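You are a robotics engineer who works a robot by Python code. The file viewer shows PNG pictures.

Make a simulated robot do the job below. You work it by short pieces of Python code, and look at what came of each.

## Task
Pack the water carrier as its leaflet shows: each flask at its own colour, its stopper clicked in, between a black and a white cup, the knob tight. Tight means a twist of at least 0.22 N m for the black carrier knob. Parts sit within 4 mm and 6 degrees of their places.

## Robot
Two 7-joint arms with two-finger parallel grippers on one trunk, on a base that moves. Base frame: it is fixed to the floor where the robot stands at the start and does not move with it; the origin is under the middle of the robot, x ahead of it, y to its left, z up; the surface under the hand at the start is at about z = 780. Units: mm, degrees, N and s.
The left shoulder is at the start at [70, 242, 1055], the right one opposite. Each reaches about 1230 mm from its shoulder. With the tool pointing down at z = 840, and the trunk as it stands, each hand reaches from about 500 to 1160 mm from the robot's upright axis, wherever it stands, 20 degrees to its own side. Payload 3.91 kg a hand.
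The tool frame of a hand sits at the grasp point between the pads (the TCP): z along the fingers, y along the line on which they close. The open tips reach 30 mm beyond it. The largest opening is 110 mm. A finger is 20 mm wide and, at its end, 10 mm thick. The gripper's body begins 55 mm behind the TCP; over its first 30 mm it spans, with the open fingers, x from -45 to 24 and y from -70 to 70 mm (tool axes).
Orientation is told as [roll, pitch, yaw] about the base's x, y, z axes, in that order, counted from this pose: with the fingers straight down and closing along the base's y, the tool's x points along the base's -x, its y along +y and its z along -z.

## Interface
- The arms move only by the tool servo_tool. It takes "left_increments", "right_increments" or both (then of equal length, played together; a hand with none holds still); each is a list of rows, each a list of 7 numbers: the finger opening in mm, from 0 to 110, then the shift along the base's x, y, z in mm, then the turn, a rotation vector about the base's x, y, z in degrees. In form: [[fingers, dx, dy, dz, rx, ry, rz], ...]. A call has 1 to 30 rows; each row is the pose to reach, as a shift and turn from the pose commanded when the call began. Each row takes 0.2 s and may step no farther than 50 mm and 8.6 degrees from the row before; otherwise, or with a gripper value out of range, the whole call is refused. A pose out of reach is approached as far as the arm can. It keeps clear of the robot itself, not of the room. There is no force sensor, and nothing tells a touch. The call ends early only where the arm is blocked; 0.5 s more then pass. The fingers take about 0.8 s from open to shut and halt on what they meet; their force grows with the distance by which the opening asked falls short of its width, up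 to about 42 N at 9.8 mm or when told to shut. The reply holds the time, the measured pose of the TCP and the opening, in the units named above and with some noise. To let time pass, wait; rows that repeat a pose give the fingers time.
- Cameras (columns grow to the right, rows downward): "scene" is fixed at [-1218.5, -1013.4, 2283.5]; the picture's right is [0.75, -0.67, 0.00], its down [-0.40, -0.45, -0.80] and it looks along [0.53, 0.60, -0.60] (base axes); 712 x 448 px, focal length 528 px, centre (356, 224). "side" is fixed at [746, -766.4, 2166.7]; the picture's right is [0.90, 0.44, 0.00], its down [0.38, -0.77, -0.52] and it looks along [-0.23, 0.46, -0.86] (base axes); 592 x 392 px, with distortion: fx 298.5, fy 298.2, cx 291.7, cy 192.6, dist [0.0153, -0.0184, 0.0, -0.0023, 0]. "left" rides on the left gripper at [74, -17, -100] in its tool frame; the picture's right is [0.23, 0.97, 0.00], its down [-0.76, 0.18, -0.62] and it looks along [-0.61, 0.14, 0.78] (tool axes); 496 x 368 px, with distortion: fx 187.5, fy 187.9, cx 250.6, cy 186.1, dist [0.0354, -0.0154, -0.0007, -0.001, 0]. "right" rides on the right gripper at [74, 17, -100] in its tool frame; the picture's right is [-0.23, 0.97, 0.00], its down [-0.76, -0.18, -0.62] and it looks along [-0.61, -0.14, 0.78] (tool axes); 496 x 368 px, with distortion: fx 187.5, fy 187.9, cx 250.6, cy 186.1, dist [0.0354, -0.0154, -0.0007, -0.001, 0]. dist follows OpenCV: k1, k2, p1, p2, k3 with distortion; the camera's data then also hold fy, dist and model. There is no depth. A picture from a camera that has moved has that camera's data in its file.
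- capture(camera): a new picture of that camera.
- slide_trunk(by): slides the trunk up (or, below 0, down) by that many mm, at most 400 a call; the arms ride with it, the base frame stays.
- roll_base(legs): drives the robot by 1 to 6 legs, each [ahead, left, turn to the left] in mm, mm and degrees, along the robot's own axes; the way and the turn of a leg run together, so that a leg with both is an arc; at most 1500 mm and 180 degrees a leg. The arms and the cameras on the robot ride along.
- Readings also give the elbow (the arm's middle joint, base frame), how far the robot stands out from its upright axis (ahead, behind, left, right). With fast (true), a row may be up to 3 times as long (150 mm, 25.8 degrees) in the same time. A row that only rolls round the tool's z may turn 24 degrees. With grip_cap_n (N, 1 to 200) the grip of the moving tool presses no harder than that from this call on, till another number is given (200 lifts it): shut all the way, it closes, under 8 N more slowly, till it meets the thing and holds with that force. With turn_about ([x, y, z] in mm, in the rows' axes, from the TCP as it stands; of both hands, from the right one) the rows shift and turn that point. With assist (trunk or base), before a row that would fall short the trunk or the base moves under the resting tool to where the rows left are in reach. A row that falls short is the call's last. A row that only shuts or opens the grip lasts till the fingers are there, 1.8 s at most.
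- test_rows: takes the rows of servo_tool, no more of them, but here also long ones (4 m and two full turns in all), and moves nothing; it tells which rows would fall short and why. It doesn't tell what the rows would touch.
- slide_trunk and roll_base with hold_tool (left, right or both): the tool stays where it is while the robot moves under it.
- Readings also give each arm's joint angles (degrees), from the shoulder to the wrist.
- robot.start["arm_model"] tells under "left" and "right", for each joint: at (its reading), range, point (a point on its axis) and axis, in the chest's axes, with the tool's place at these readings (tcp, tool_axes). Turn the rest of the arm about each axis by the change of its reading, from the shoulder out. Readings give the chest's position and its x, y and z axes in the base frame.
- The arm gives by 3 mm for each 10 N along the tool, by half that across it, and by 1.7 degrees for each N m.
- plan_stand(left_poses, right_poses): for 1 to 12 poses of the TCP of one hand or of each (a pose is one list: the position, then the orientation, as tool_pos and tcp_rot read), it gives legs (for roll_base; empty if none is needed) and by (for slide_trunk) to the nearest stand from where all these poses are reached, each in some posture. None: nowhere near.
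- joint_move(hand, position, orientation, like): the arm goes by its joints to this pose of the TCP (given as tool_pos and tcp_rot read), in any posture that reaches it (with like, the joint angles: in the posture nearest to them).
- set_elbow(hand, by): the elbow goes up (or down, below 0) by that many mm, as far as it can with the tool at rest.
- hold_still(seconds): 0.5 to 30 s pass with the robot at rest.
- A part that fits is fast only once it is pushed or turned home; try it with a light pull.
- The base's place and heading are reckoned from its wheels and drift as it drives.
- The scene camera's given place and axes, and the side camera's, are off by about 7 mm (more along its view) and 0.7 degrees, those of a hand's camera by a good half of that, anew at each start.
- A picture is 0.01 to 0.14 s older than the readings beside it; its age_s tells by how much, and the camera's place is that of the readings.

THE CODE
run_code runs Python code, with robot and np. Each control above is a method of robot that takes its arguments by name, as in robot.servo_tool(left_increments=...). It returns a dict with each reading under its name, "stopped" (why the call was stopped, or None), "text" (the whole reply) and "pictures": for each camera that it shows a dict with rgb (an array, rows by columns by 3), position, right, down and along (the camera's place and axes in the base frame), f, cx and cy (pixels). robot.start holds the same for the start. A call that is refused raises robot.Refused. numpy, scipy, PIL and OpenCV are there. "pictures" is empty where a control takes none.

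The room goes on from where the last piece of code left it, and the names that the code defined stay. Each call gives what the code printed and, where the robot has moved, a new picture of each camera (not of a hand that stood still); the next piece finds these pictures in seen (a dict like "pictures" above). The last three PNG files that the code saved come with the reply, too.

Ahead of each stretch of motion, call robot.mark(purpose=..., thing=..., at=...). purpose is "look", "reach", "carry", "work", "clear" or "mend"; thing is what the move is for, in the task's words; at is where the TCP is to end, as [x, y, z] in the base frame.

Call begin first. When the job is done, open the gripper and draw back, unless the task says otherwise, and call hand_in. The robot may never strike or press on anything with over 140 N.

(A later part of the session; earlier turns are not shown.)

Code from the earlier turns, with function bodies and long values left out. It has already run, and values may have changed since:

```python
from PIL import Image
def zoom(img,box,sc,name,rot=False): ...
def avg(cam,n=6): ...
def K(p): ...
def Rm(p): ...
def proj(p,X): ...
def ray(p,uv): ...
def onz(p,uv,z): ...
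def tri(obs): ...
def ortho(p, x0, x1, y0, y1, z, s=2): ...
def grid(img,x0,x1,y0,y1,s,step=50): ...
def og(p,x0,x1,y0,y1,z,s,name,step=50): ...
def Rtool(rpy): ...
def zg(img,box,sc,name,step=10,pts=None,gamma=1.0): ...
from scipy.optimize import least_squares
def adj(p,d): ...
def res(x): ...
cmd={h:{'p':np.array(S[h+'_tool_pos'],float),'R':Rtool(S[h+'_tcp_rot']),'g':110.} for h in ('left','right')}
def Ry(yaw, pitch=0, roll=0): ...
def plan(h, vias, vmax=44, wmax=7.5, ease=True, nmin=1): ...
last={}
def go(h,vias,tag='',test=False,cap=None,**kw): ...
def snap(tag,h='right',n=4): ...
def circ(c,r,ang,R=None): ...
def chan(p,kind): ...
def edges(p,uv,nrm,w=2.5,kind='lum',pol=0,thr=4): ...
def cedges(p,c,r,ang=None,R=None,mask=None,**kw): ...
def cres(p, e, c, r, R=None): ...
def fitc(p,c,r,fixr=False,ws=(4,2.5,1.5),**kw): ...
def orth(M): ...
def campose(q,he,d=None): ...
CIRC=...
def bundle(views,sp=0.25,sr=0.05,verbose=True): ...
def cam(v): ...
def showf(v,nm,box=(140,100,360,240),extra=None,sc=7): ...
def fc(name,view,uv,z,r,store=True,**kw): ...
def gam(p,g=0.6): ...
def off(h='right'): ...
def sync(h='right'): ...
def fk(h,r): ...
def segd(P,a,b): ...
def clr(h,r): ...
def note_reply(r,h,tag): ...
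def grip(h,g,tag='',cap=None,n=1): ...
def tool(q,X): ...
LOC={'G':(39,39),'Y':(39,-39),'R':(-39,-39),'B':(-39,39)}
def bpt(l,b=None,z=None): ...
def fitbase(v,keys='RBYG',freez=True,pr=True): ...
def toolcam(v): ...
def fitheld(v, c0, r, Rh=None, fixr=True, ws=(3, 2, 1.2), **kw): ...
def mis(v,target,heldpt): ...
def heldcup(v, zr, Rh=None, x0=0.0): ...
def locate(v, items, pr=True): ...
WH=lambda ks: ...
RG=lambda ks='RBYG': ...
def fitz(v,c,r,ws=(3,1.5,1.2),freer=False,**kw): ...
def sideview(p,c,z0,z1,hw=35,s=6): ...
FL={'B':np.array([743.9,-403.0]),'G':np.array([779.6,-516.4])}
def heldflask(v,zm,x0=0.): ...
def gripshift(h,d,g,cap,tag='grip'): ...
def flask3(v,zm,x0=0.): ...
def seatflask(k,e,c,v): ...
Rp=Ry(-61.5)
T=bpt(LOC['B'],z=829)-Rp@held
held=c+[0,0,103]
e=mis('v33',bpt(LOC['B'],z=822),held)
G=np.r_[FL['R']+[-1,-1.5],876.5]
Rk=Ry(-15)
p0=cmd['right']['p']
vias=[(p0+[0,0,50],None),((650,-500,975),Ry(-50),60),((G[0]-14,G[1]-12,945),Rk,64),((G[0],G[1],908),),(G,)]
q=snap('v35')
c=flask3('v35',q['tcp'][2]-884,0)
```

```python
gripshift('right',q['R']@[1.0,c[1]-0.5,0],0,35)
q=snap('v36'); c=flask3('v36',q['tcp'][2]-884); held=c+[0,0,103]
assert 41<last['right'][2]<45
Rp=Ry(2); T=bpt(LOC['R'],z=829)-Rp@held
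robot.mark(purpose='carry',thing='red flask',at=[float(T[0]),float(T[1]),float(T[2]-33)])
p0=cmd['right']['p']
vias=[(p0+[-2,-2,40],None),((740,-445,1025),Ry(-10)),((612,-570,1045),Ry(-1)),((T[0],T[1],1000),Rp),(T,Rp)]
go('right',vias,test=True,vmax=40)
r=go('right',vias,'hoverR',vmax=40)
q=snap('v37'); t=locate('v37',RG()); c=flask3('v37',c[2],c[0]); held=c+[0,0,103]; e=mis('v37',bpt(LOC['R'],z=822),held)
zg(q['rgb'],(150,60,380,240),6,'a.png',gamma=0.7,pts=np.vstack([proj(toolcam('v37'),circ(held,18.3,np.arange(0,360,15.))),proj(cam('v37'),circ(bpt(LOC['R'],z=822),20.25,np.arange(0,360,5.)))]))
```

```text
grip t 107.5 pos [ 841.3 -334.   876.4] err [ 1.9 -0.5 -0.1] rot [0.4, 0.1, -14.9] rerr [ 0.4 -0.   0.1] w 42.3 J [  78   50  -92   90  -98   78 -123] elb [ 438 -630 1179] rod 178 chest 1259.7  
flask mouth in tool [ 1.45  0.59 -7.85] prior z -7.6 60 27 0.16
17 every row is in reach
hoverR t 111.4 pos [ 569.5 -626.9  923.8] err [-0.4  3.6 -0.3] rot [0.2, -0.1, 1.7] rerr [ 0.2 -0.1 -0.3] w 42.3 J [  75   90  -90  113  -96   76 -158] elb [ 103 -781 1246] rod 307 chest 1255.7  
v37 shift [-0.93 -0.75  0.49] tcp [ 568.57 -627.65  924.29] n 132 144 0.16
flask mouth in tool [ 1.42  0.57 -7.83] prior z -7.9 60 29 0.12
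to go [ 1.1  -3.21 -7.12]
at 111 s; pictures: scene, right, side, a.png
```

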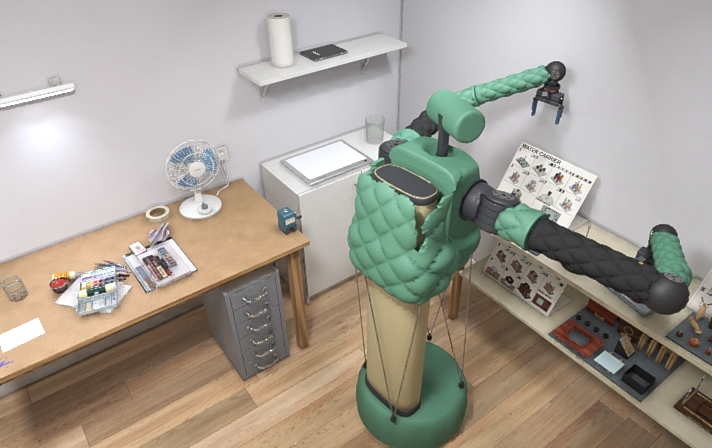

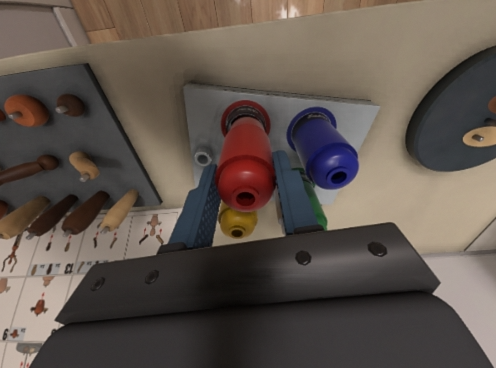

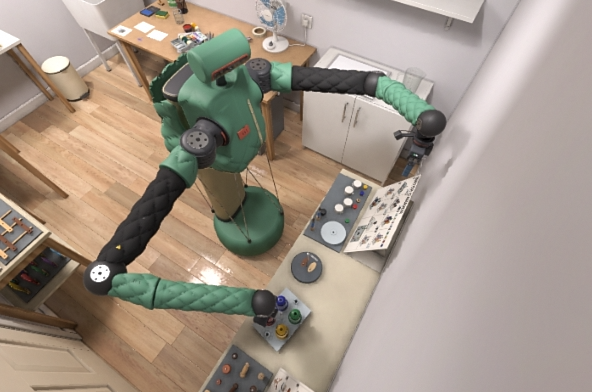

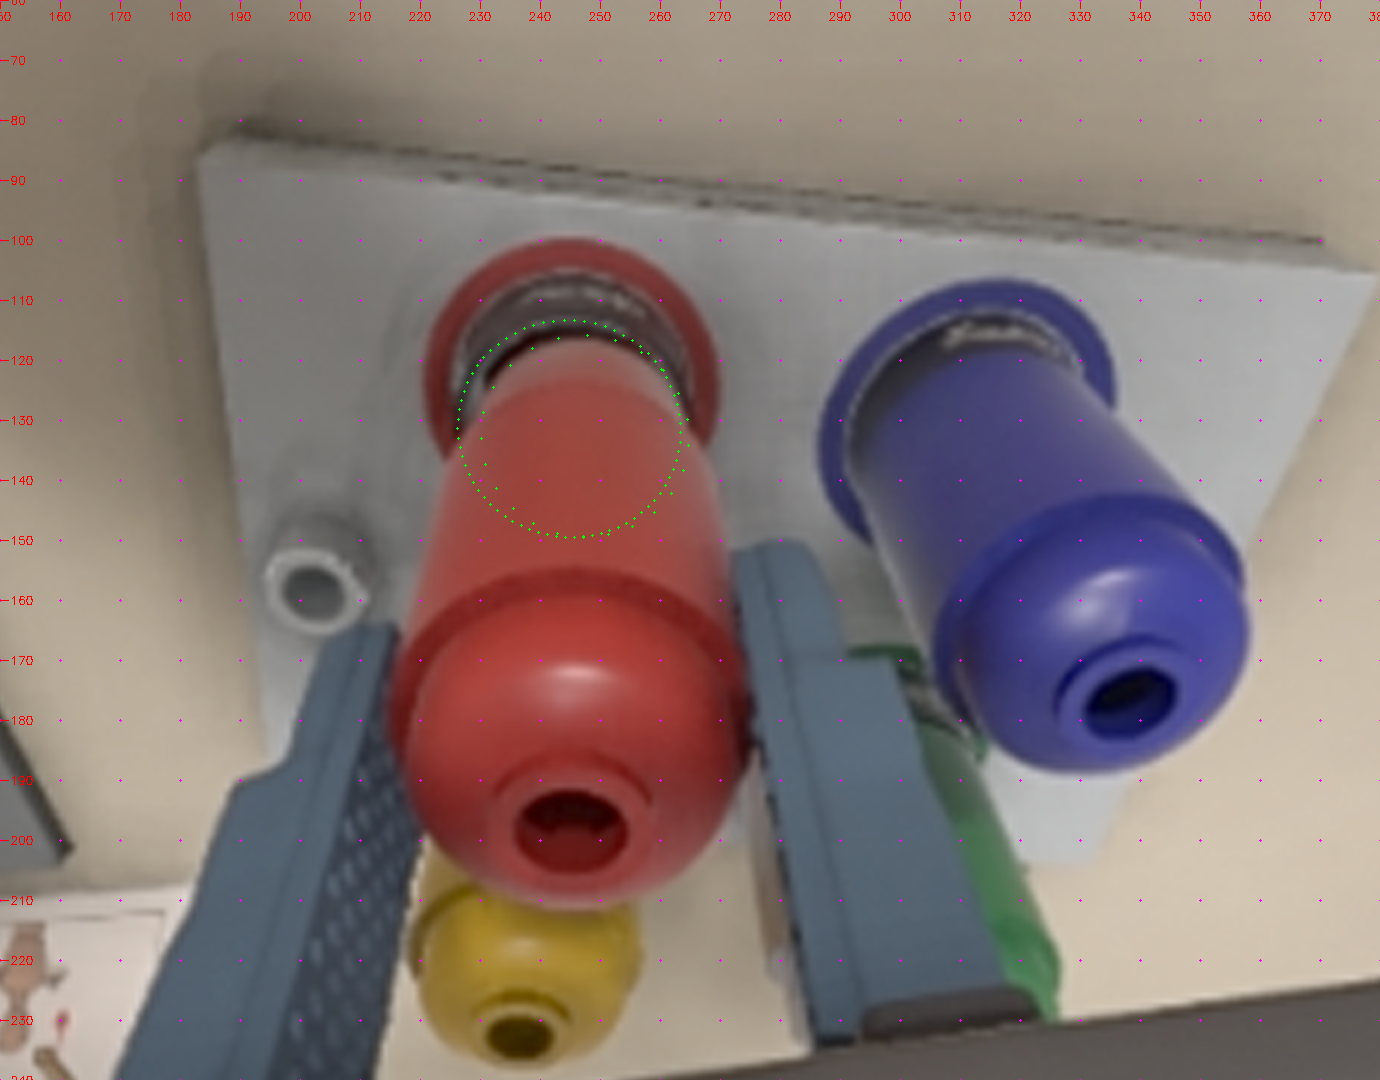

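```python
seatflask('R',e*[1,0.9,1],c,'v38')
for k in 'BY': fitz('v38',bpt(LOC[k],z=897.7),6.0,pol=1); print(bpt(LOC[k]))
g=tri([(cam('v10'),(468.5,74.5)),(cam('v2'),(260.8,199.5)),(cam('v1'),(417.5,127.3))]); print('green',g)
bl=tri([(cam('v2'),(377.2,153.3)),(cam('v14'),(357.7,185))]); print('blue',bl)
ye=tri([(cam('v2'),(415.5,138.8)),(cam('v14'),(402.5,156.7))]); print('yellow',ye)
rd=tri([(cam('v1'),(472.3,121.3)),(cam('v3'),(400,169.5))]); print('red',rd)
ims=[sideview(cam(v),c_[0],770,830,hw=20,s=8) for v,c_ in(('v10',g),('v18',g),('v1',g),('v14',bl),('v2',bl))]
Image.fromarray(np.hstack(ims)).save('a.png')
```

```text
in t 112.9 pos [ 571.  -631.1  890.1] err [0.  2.3 0.9] rot [0.4, 0.5, 1.9] rerr [ 0.4  0.5 -0.1] w 42.3 J [  72   89  -91  111  -97   72 -159] elb [ 113 -782 1240] rod 298 chest 1255.9  
v38 shift [-0.3   0.18  0.27] tcp [ 570.7  -630.92  890.37] n 128 139 0.15
flask mouth in tool [ 1.42  0.57 -7.86] prior z -7.8 60 27 0.12
to go [-1.000e-02 -2.400e-01  2.675e+01]
circle [ 590.59 -556.37  896.64    6.  ] n 61 61 0.1
[ 590.50725326 -555.20321828  804.05      ]
Traceback (most recent call last):
  File "code29", line 21, in fitz
    e=cedges(p,x[:3],x[3],w=w,**kw); s=least_squares(lambda x:np.r_[cres(p,e,x[:3],x[3]),(x[3]-r)*(0 if freer else 100)],x,loss='cauchy',f_scale=0.25); x=s.x
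                                       ~~~~~~~~~~~~~^^^^^^^^^^^^^^^^^^^^^^^^^^^^^^^^^^^^^^^^^^^^^^^^^^^^^^^^^^^^^^^^^^^^^^^^^^^^^^^^^^^^^^^^^^^^^^^^^^
  File "code29", line 21, in <lambda>
    e=cedges(p,x[:3],x[3],w=w,**kw); s=least_squares(lambda x:np.r_[cres(p,e,x[:3],x[3]),(x[3]-r)*(0 if freer else 100)],x,loss='cauchy',f_scale=0.25); x=s.x
                                                                    ~~~~^^^^^^^^^^^^^^^^
  File "code10", line 38, in cres
    v=ray(p,e); t=((np.array(c)-p['position'])@nz)/(v@nz); X=p['position']+v*t[:,None]-c
  File "code2", line 26, in ray
    n=cv2.undistortPointsIter(uv.reshape(-1,1,2),K(p),d,None,None,(3,50,1e-9)).reshape(-1,2)
      ~~~~~~~~~~~~~~~~~~~~~~~^^^^^^^^^^^^^^^^^^^^^^^^^^^^^^^^^^^^^^^^^^^^^^^^^
cv2.error: OpenCV(4.12.0) /io/opencv/modules/calib3d/src/undistort.dispatch.cpp:347: error: (-215:Assertion failed) CV_IS_MAT(_src) && CV_IS_MAT(_dst) && (_src->rows == 1 || _src->cols == 1) && (_dst->rows == 1 || _dst->cols == 1) && _src->cols + _src->rows - 1 == _dst->rows + _dst->cols - 1 && (CV_MAT_TYPE(_src->type) == CV_32FC2 || CV_MAT_TYPE(_src->type) == CV_64FC2) && (CV_MAT_TYPE(_dst->type) == CV_32FC2 || CV_MAT_TYPE(_dst->type) == CV_64FC2) in function 'cvUndistortPointsInternal'
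at 113 s; pictures: scene, right, side
```

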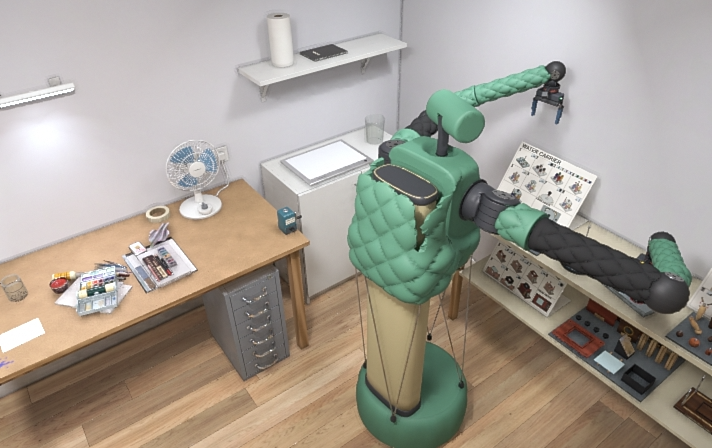

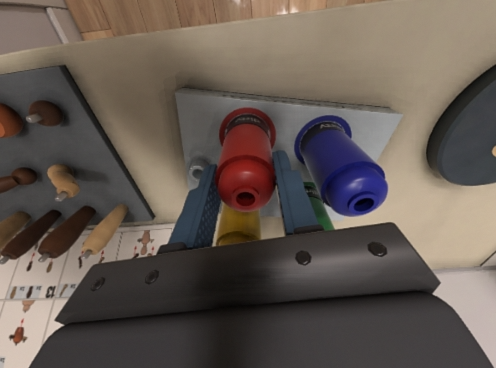

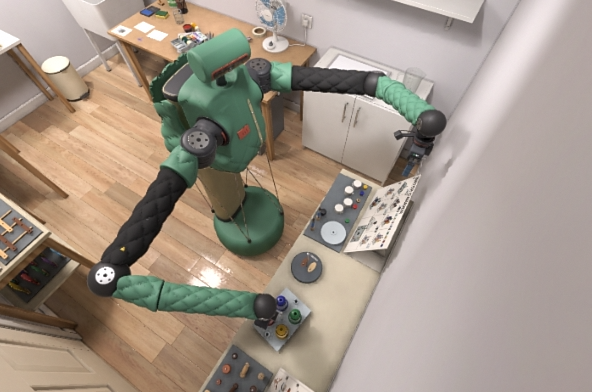

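```python
fitz('v37',bpt(LOC['Y'],z=897.7),6.0,pol=1); print(bpt(LOC['Y']))
g=tri([(cam('v10'),(468.5,74.5)),(cam('v2'),(260.8,199.5)),(cam('v1'),(417.5,127.3))]); print('green',g)
bl=tri([(cam('v2'),(377.2,153.3)),(cam('v14'),(357.7,185))]); print('blue',bl)
ye=tri([(cam('v2'),(415.5,138.8)),(cam('v14'),(402.5,156.7))]); print('yellow',ye)
rd=tri([(cam('v1'),(472.3,121.3)),(cam('v3'),(400,169.5))]); print('red',rd)
ims=[sideview(cam(v),c_[0],770,830,hw=20,s=8) for v,c_ in(('v10',g),('v18',g),('v1',g),('v14',bl),('v2',bl))]
Image.fromarray(np.hstack(ims)).save('a.png')
for v,c_ in(('v10',g),('v18',g),('v1',g),('v14',bl),('v2',bl)): p=cam(v)['position']; print(v,p[2],np.linalg.norm(p[:2]-c_[0][:2]))
```

```text
circle [ 645.46 -654.43  894.2     6.  ] n 61 61 0.12
[ 643.19274674 -652.11678172  804.05      ]
green (array([703.66949517, -50.0267326 , 804.36853118]), [array([-2.7,  1.1]), array([-0.1,  0.1]), array([-0. ,  0.6])])
blue (array([718.285209  , 136.75438028, 805.15176355]), [array([0.1, 0.1]), array([-0.2, -0.1])])
yellow (array([722.18007916, 183.46974979, 806.09331155]), [array([-0.1, -0. ]), array([0.1, 0. ])])
red (array([712.60456169,  44.91135304, 805.86931698]), [array([0.2, 0.2]), array([-0.6, -0.2])])
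v10 956.3646601935434 151.46827898175889
v18 958.2382806678198 307.2640061916706
v1 1158.8573384229871 345.978593531023
v14 942.7161599902591 197.35523304226422
v2 1048.9732847069652 224.123634740637
at 113 s; pictures: a.png
```

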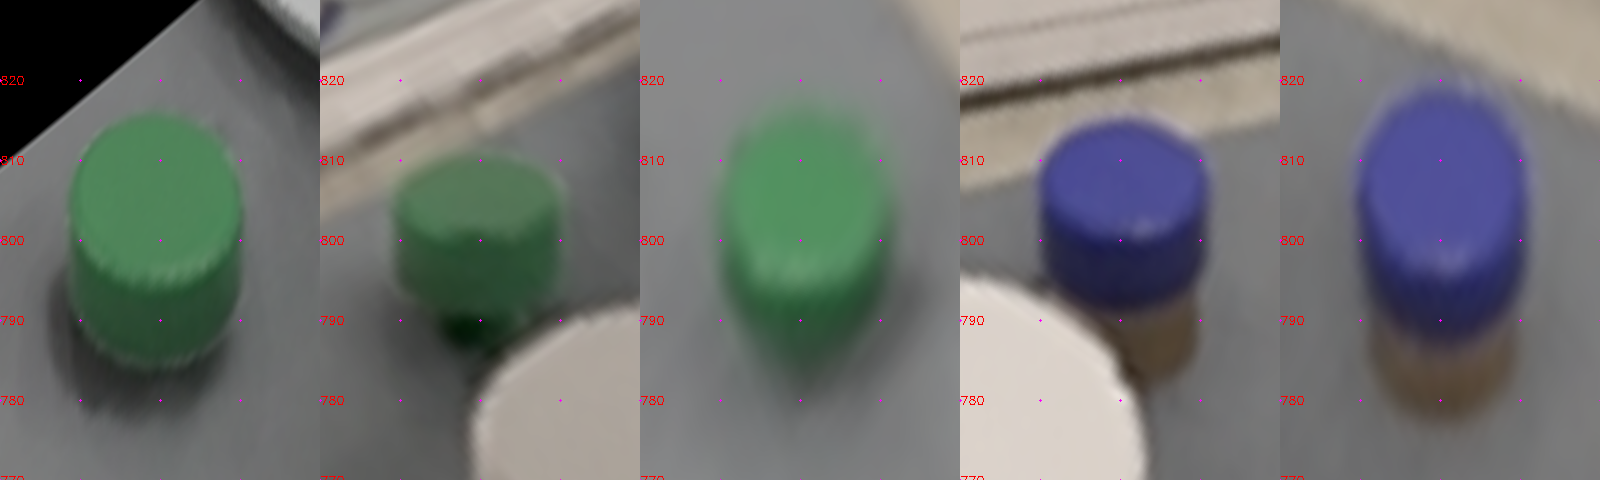

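```python
robot.mark(purpose='clear',thing='red flask',at=[570,-630,960])
grip('right',55,'open')
ST={'G':np.array([703.5,-49.8,805.5]),'R':np.array([712.0,45.2,807.5]),'B':np.array([717.0,136.5,807.5]),'Y':np.array([721.0,183.3,807.5])}
G=ST['G']+[0,0,22]; Rk=Ry(-4)
robot.mark(purpose='reach',thing='green stopper',at=G.tolist())
p0=cmd['right']['p']
vias=[(p0+[0,0,50],None),((580,-570,1000),Ry(1),50),((635,-350,1050),Ry(-1),40),((G[0]-6,G[1]-30,945),Rk,36),((G[0],G[1]-1,880),),(G+[0,-1,16],)]
r=go('right',vias,'stopG')
q=snap('v39'); t=locate('v39',WH(['w4','w3'])+[(CIRC['plate'][:3],62.05,dict(pol=-1))])
x=fitz('v39',ST['G'],10.4,kind='sat',pol=-1,ang=np.arange(-80,81,4.),ws=(4,2,1.2))
zg(q['rgb'],(190,110,310,220),9,'a.png',gamma=0.7,pts=proj(cam('v39'),circ(ST['G'],10.5,np.arange(0,360,15.))))
```

```text
open t 113.9 pos [ 570.7 -631.9  888.4] err [-0.3  1.5 -0.8] rot [0.0, 0.2, 1.9] rerr [-0.   0.2 -0.1] w 55.3 J [  72   89  -92  111  -98   72 -158] elb [ 113 -784 1241] rod 296 chest 1255.3  
stopG t 118.8 pos [702.9 -50.1 842. ] err [-0.6  0.7 -1.5] rot [0.0, 0.3, -4.0] rerr [0.  0.3 0. ] w 36.4 J [  75   34  -96  106 -106   80 -102] elb [ 524 -517 1138] rod 110 chest 1256.6  
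v39 shift [-0.09 -1.22  0.57] tcp [702.81 -51.32 842.57] n 174 176 0.18
circle [704.06 -50.1  806.52  10.4 ] n 42 42 0.15
at 119 s; pictures: scene, right, side, a.png
```

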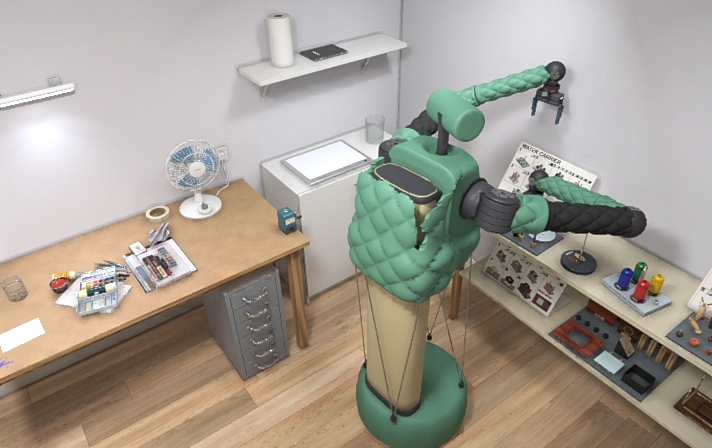

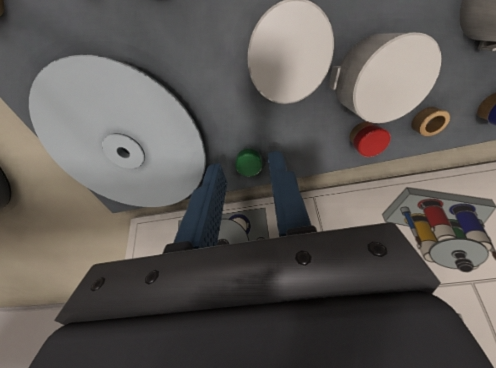

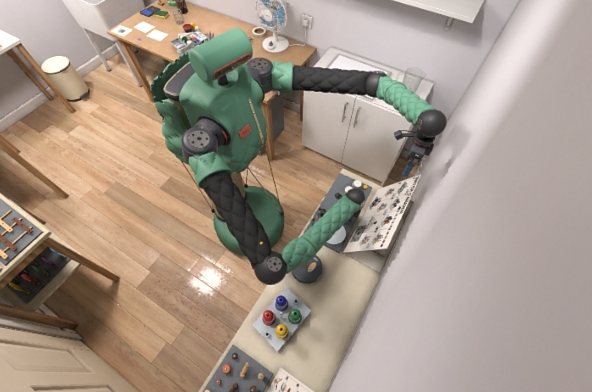

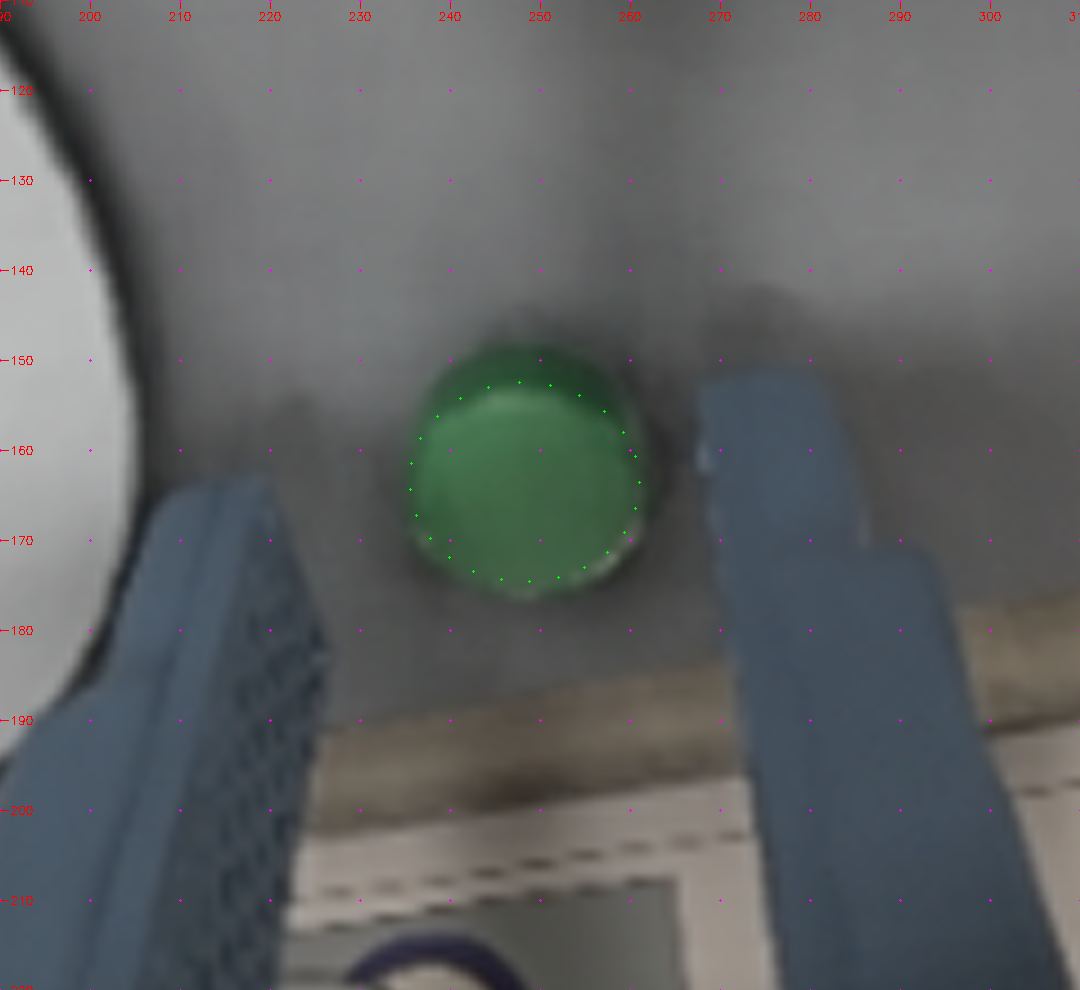

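```python
G=np.array([704.3,-50.1,805.8+21.5]); d=G-t; p0=cmd['right']['p']
go('right',[(p0+d*[1,1,0.3],),(p0+d,)],'down',vmax=10)
grip('right',0,'grip',cap=200)
q=snap('v40'); t=locate('v40',WH(['w4','w3'])+[(CIRC['plate'][:3],62.05,dict(pol=-1))])
ct=tool(dict(q,tcp=t),[704.3,-50.1,805.8]); print(ct)
zg(q['rgb'],(205,130,295,210),12,'a.png',gamma=0.7,pts=proj(toolcam('v40'),np.vstack([circ([ct[0],0.5,ct[2]+dz],rr,np.arange(0,360,15.)) for dz,rr in((0,10.5),(9.5,10.5),(20,5.7))])))
```

```text
down t 119.9 pos [704.6 -47.4 827.5] err [-0.4  2.2 -0.7] rot [0.0, 0.3, -4.0] rerr [0.  0.3 0. ] w 36.4 J [  75   33  -96  105 -107   79 -102] elb [ 527 -507 1129] rod 100 chest 1256.6  
grip t 120.8 pos [704.9 -47.7 827.5] err [-0.1  1.9 -0.7] rot [0.4, 0.2, -4.0] rerr [ 0.4  0.2 -0. ] w 20.4 J [  74   33  -96  105 -107   79 -102] elb [ 524 -507 1127] rod 99 chest 1256.6  
v40 shift [-0.58 -0.21 -0.5 ] tcp [704.32 -47.91 827.  ] n 164 165 0.16
[-0.20505303 -2.3372268  21.18392586]
at 121 s; pictures: scene, right, side, a.png
```

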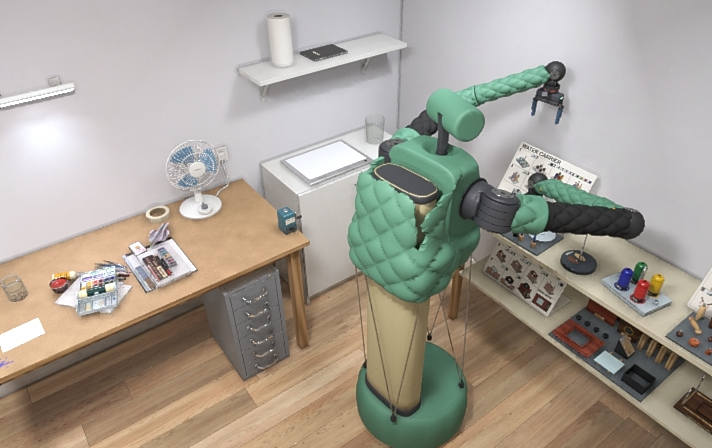

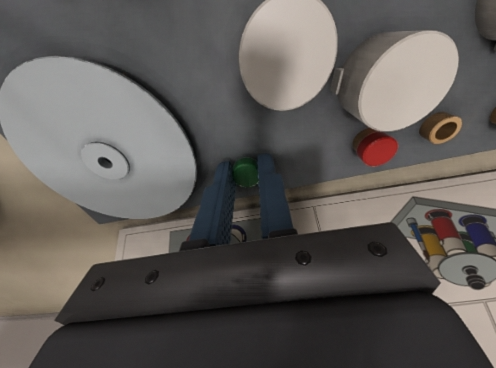

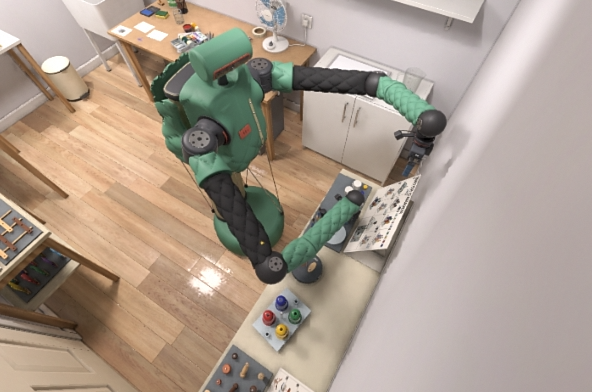

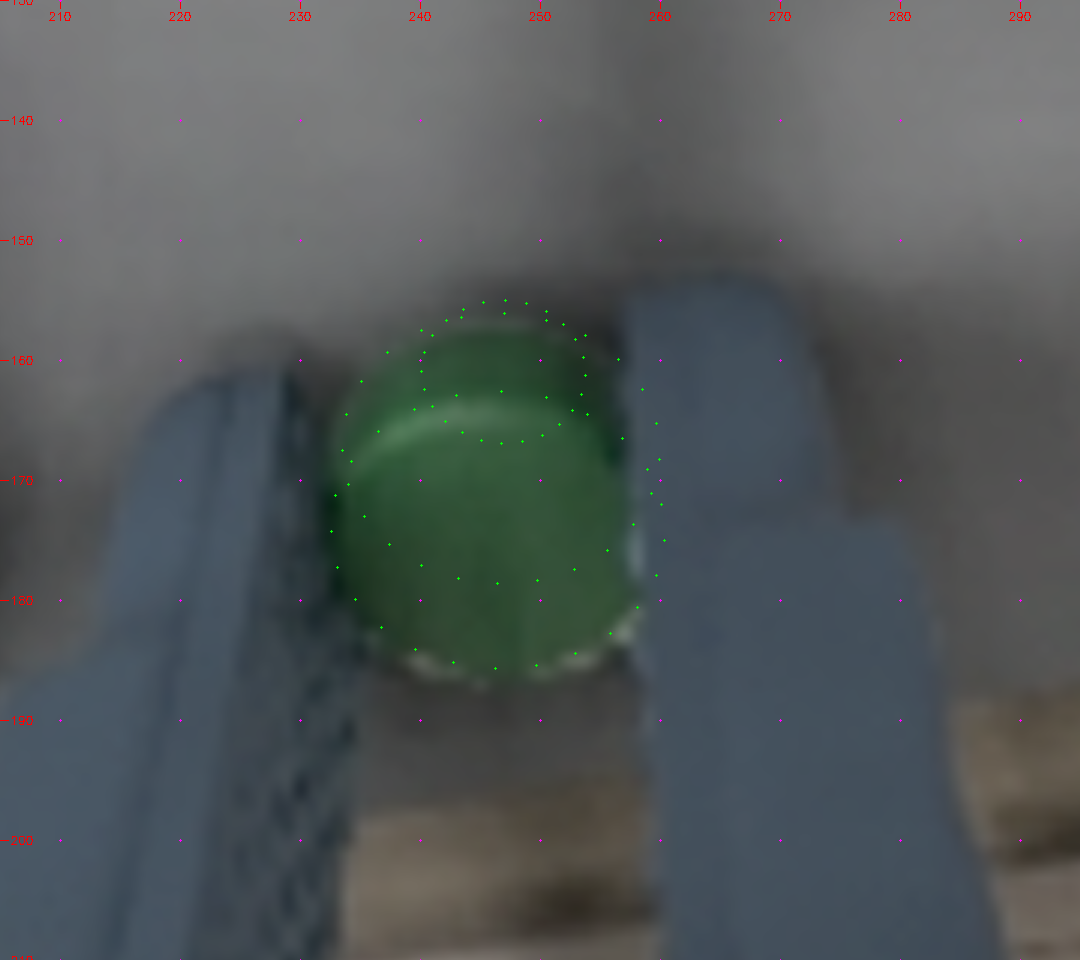

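```python
def heldstop(v,zt,x0=0.,kind='sat'):
    p=toolcam(v); x=np.array([x0,0.5,10.7])
    for w in(3,2,1.2):
        e1=cedges(p,[x[0],x[1],zt+0.5],x[2],ang=np.arange(125,226,4.),w=w,kind=kind,pol=-1 if kind=='sat' else 0,thr=2)
        e2=cedges(p,[x[0],x[1],zt+9.3],x[2],ang=np.arange(-70,41,4.),w=w,kind=kind,pol=-1 if kind=='sat' else 0,thr=2)
        s=least_squares(lambda x:np.r_[cres(p,e1,np.array([x[0],x[1],zt+0.5]),x[2]),cres(p,e2,np.array([x[0],x[1],zt+9.3]),x[2]),(x[1]-0.4)*2],x,loss='cauchy',f_scale=0.3); x=s.x
    print('stopper',np.round(x,2),len(e1),len(e2),round(np.sqrt(np.mean(s.fun**2)),2)); return np.array([x[0],x[1],zt])
c=heldstop('v40',21.2,-0.8); tip=c+[0,0,20]
print('red', fitz('v40',ST['R'],10.5,kind='sat',pol=-1,ang=np.arange(-90,60,4.),ws=(4,2,1.2)))
ZM=897.7
Rp=Ry(-4); T=bpt(LOC['G'],z=ZM+12)-Rp@tip
robot.mark(purpose='carry',thing='green stopper',at=[float(T[0]),float(T[1]),float(T[2]-22)])
p0=cmd['right']['p']
vias=[(p0+[0,0,40],None),((700,-120,975),),((690,-350,1052),),((T[0]+2,T[1]+25,1000),),((T[0],T[1],968),),(T,)]
r=go('right',vias,'hoverG')
q=snap('v41'); t=locate('v41',RG()); c=heldstop('v41',21.2,c[0]); tip=c+[0,0,20]
m,rr,ee=fitc(cam('v41'),bpt(LOC['G'],z=ZM),6,pol=1,ws=(3,2,1.2)); print(m,rr,len(ee))
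e=mis('v41',m,tip)
zg(q['rgb'],(200,100,300,200),11,'a.png',gamma=0.7,pts=np.vstack([ee,proj(toolcam('v41'),np.vstack([circ(c+[0,0,dz],rr,np.arange(0,360,15.)) for dz,rr in((0,10.5),(20,5.7))]))]))
```

```text
stopper [-1.24  0.26 10.71] 23 28 0.28
circle [707.35  40.93 814.56  10.5 ] n 39 39 0.1
red [707.34813752  40.9258855  814.55919189  10.5       ]
hoverG t 125.4 pos [ 664.8 -576.3  951.2] err [0.8 1.2 0.3] rot [0.1, 0.2, -3.9] rerr [0.1 0.2 0.1] w 20.4 J [  79   80  -90  107  -95   80 -148] elb [ 202 -767 1234] rod 276 chest 1257.6  
v41 shift [ 0.75 -0.19  1.67] tcp [ 665.55 -576.49  952.87] n 178 190 0.15
stopper [-0.47  1.11  9.78] 23 27 0.39
Traceback (most recent call last):
  File "code54", line 18, in <module>
    m,rr,ee=fitc(cam('v41'),bpt(LOC['G'],z=ZM),6,pol=1,ws=(3,2,1.2)); print(m,rr,len(ee))
    ^^^^^^^
ValueError: too many values to unpack (expected 3)
at 125 s; pictures: scene, right, side
```

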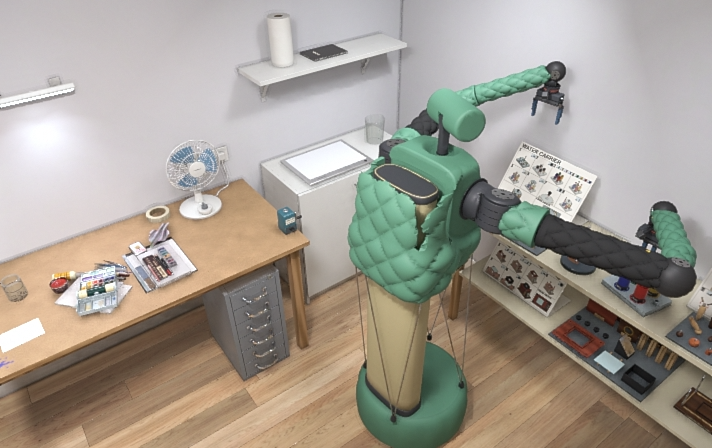

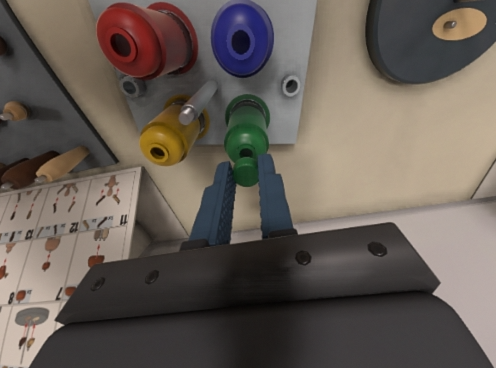

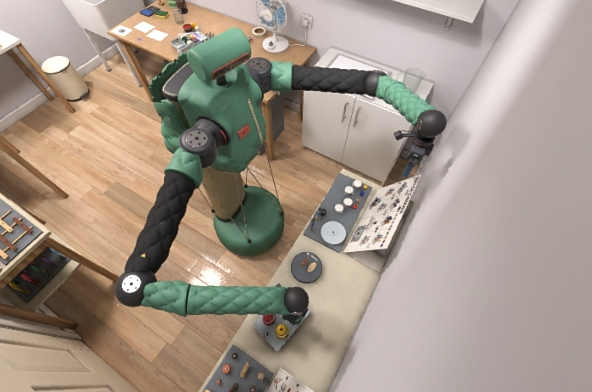

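```python
c=np.array([-1.2,0.3,21.2]); tip=c+[0,0,20]
MO={}
for k in 'RBYG':
    m,rr,ee,s_=fitc(cam('v41'),bpt(LOC[k],z=ZM),6,pol=1,ws=(3,2,1.2),**({'ang':np.arange(70,290,5.),'fixr':True} if k=='G' else {})); MO[k]=m; print(k,np.round(m,2),round(rr,2),len(ee),round(s_,2),np.round(m-bpt(LOC[k],z=ZM),2))
e=mis('v41',m,tip)
zg(q['rgb'],(200,100,300,200),11,'a.png',gamma=0.7,pts=np.vstack([ee,proj(toolcam('v41'),np.vstack([circ(c+[0,0,dz],rr,np.arange(0,360,15.)) for dz,rr in((0,10.7),(20,5.7))]))]))
```

```text
R [ 569.75 -629.96  897.7 ] 6.02 60 0.07 [1.35 0.04 0.  ]
B [ 590.22 -556.3   897.7 ] 5.88 60 0.14 [-0.29 -1.1   0.  ]
Y [ 642.3  -652.55  897.7 ] 5.96 60 0.1 [-0.89 -0.43  0.  ]
G [ 665.95 -577.46  897.7 ] 6 44 0.08 [ 0.64 -0.14  0.  ]
to go [ -0.68  -1.27 -13.97]
at 125 s; pictures: a.png
```

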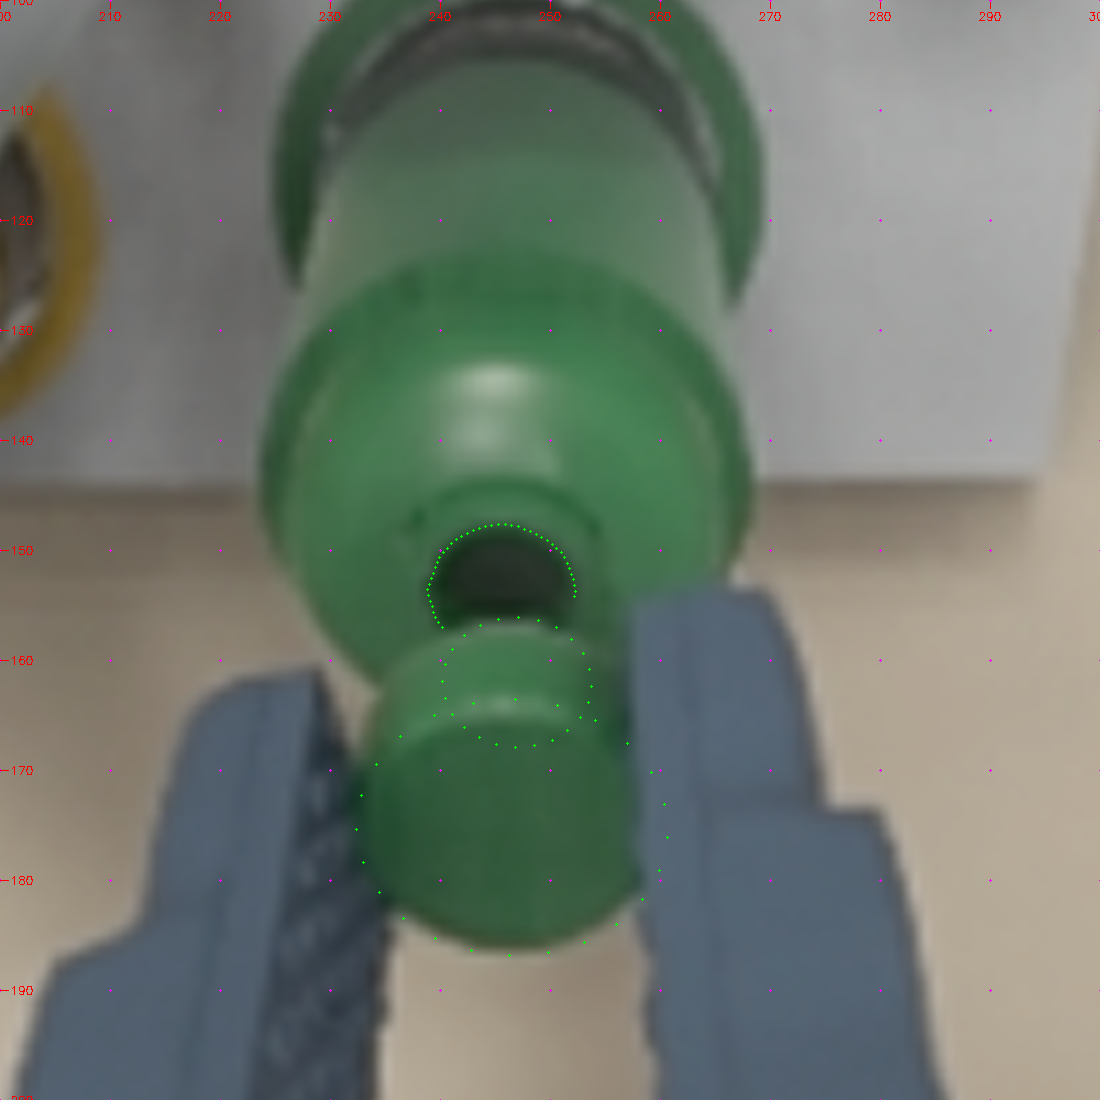

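```python
p0=cmd['right']['p']; e=np.array([-0.5,-1.3,-14.0])
go('right',[(p0+e+[0,0,3],),(p0+e+[0,0,-4],)],'start',vmax=6)
q=snap('v42'); t=locate('v42',RG()); e=mis('v42',MO['G'],tip)
zg(q['rgb'],(200,100,300,200),11,'a.png',gamma=0.7,pts=np.vstack([proj(toolcam('v42'),np.vstack([circ(c+[0,0,dz],rr,np.arange(0,360,15.)) for dz,rr in((0,10.7),)])),proj(cam('v42'),circ(MO['G']-[0,0,17.5],21.6,np.arange(0,360,10.)))]))
```

```text
start t 127.0 pos [ 663.2 -577.4  932. ] err [-0.3  1.4 -0.9] rot [0.1, 0.2, -3.9] rerr [0.1 0.2 0.1] w 20.4 J [  78   79  -90  106  -96   79 -148] elb [ 202 -767 1231] rod 266 chest 1257.7  
v42 shift [0.7  0.37 0.99] tcp [ 663.9  -577.03  932.99] n 161 173 0.16
to go [ 0.97 -0.73  5.91]
at 127 s; pictures: scene, right, side, a.png
```

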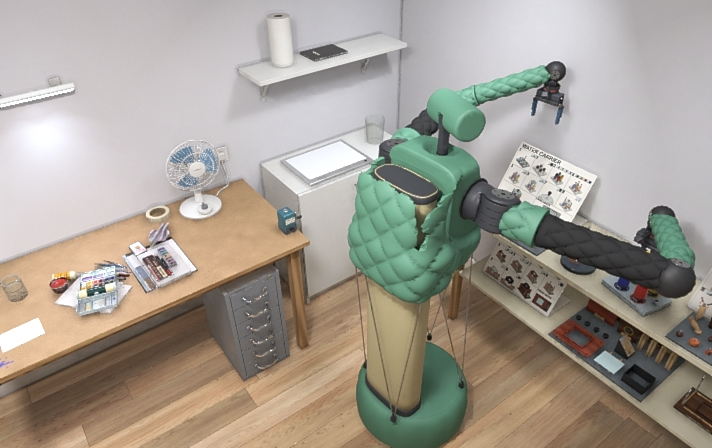

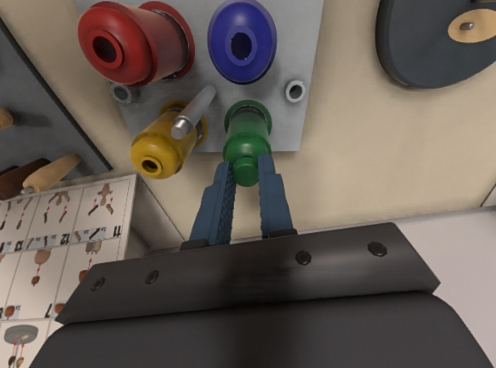

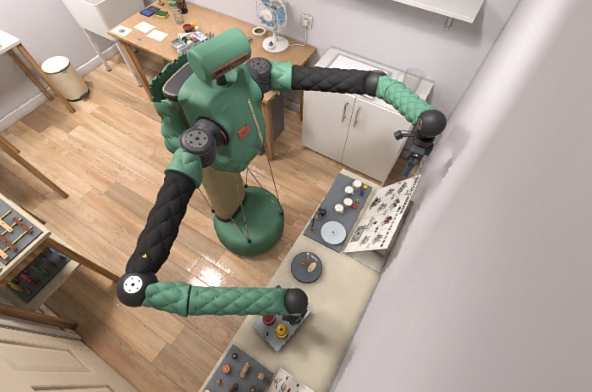

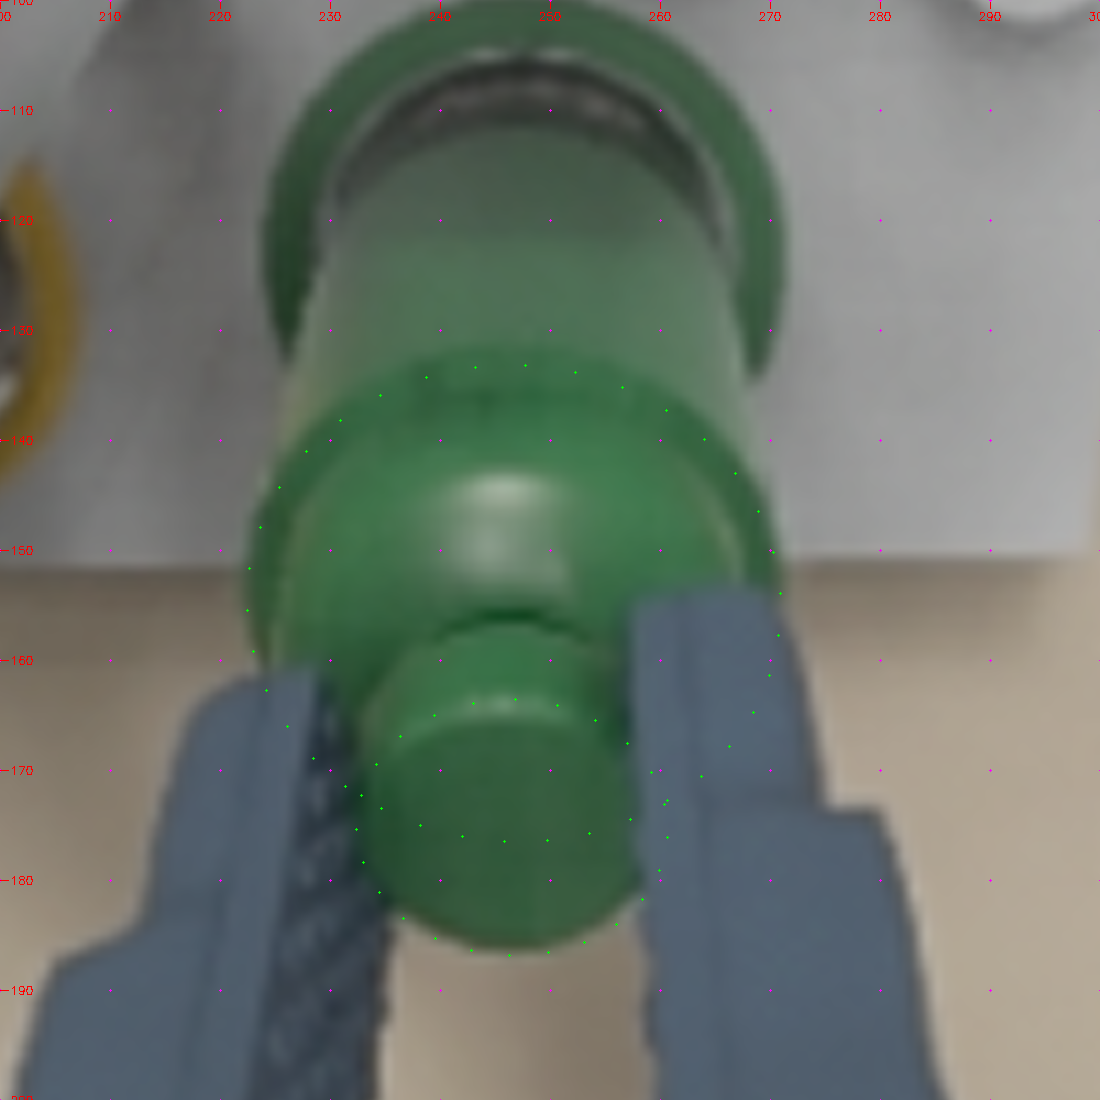

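```python
robot.mark(purpose='work',thing='green stopper',at=[664.5,-577.5,928])
p0=cmd['right']['p']
go('right',[(p0+[0.4,-0.3,-8.5],)],'press1',vmax=3,ease=False)
q=snap('v43'); t=locate('v43',RG()); e=mis('v43',MO['G'],tip); heldstop('v43',21.2,-1)
zg(q['rgb'],(200,100,300,200),11,'a.png',gamma=0.7,pts=proj(toolcam('v43'),circ(c,10.7,np.arange(0,360,15.))))
```

```text
press1 t 127.8 pos [ 664.5 -576.1  926.5] err [0.6 3.  2.1] rot [-0.1, 0.1, -4.0] rerr [-0.1  0.1  0. ] w 20.4 J [  77   79  -90  106  -96   78 -148] elb [ 208 -768 1230] rod 263 chest 1259.4  
v43 shift [ 0.36 -1.25  0.42] tcp [ 664.86 -577.35  926.92] n 150 159 0.16
to go [-0.05 -0.26 11.98]
stopper [-0.5   0.64  9.73] 24 28 0.31
at 128 s; pictures: scene, right, side, a.png
```

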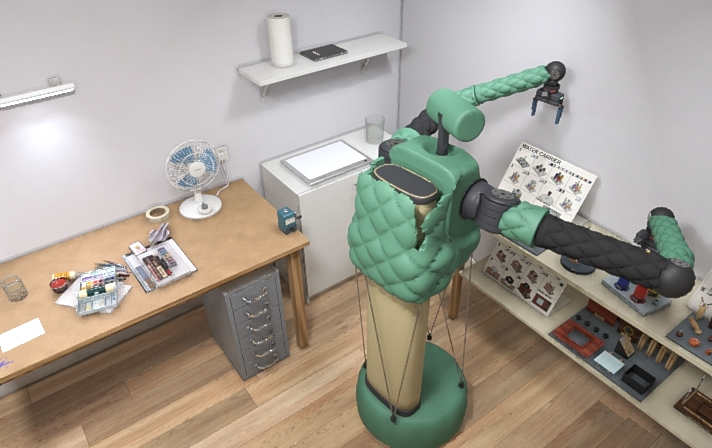

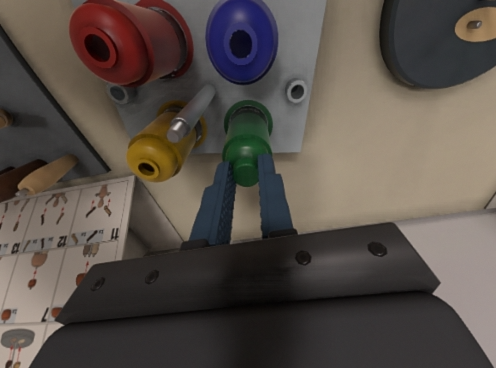

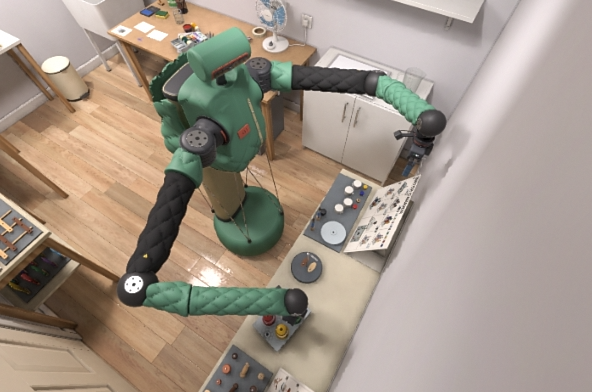

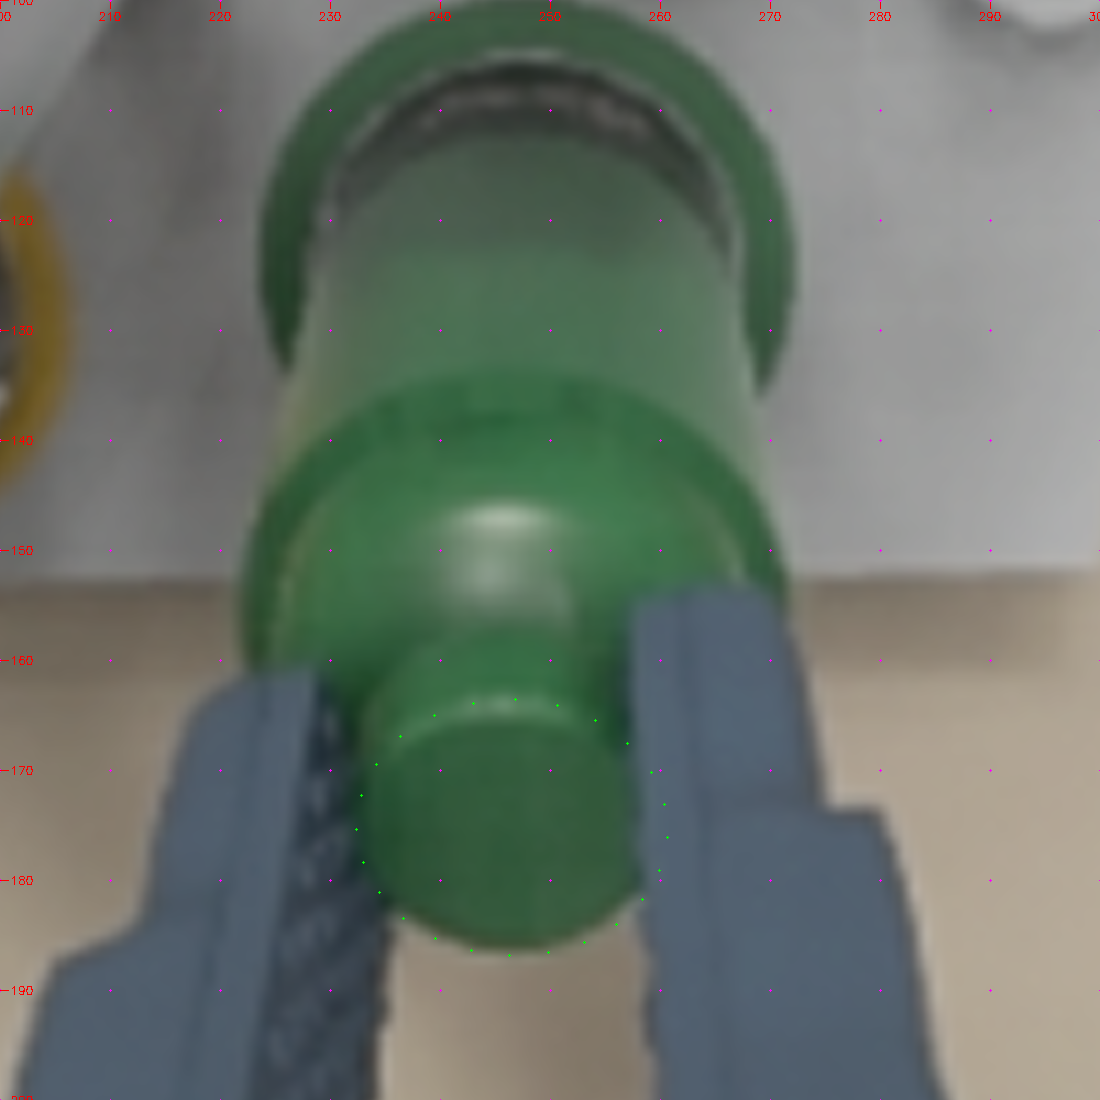

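```python
p0=cmd['right']['p']
go('right',[(p0+[0,0,-6],)],'press2',vmax=2,ease=False)
q=snap('v44'); t=locate('v44',RG()); e=mis('v44',MO['G'],tip); heldstop('v44',21.2,-1)
zg(q['rgb'],(200,100,300,200),11,'a.png',gamma=0.7,pts=proj(toolcam('v44'),circ(c,10.7,np.arange(0,360,15.))))
```

```text
press2 t 128.9 pos [ 665.  -577.4  926.1] err [1.1 1.7 7.7] rot [0.0, -0.2, -4.0] rerr [-0.  -0.2  0. ] w 20.4 J [  77   79  -90  106  -96   78 -149] elb [ 206 -768 1232] rod 263 chest 1259.0  
v44 shift [-0.1  -0.32  0.52] tcp [ 664.9  -577.72  926.62] n 147 159 0.15
to go [-0.31  0.05 12.27]
stopper [-0.48  0.71  9.79] 24 28 0.38
at 129 s; pictures: scene, side, a.png
```

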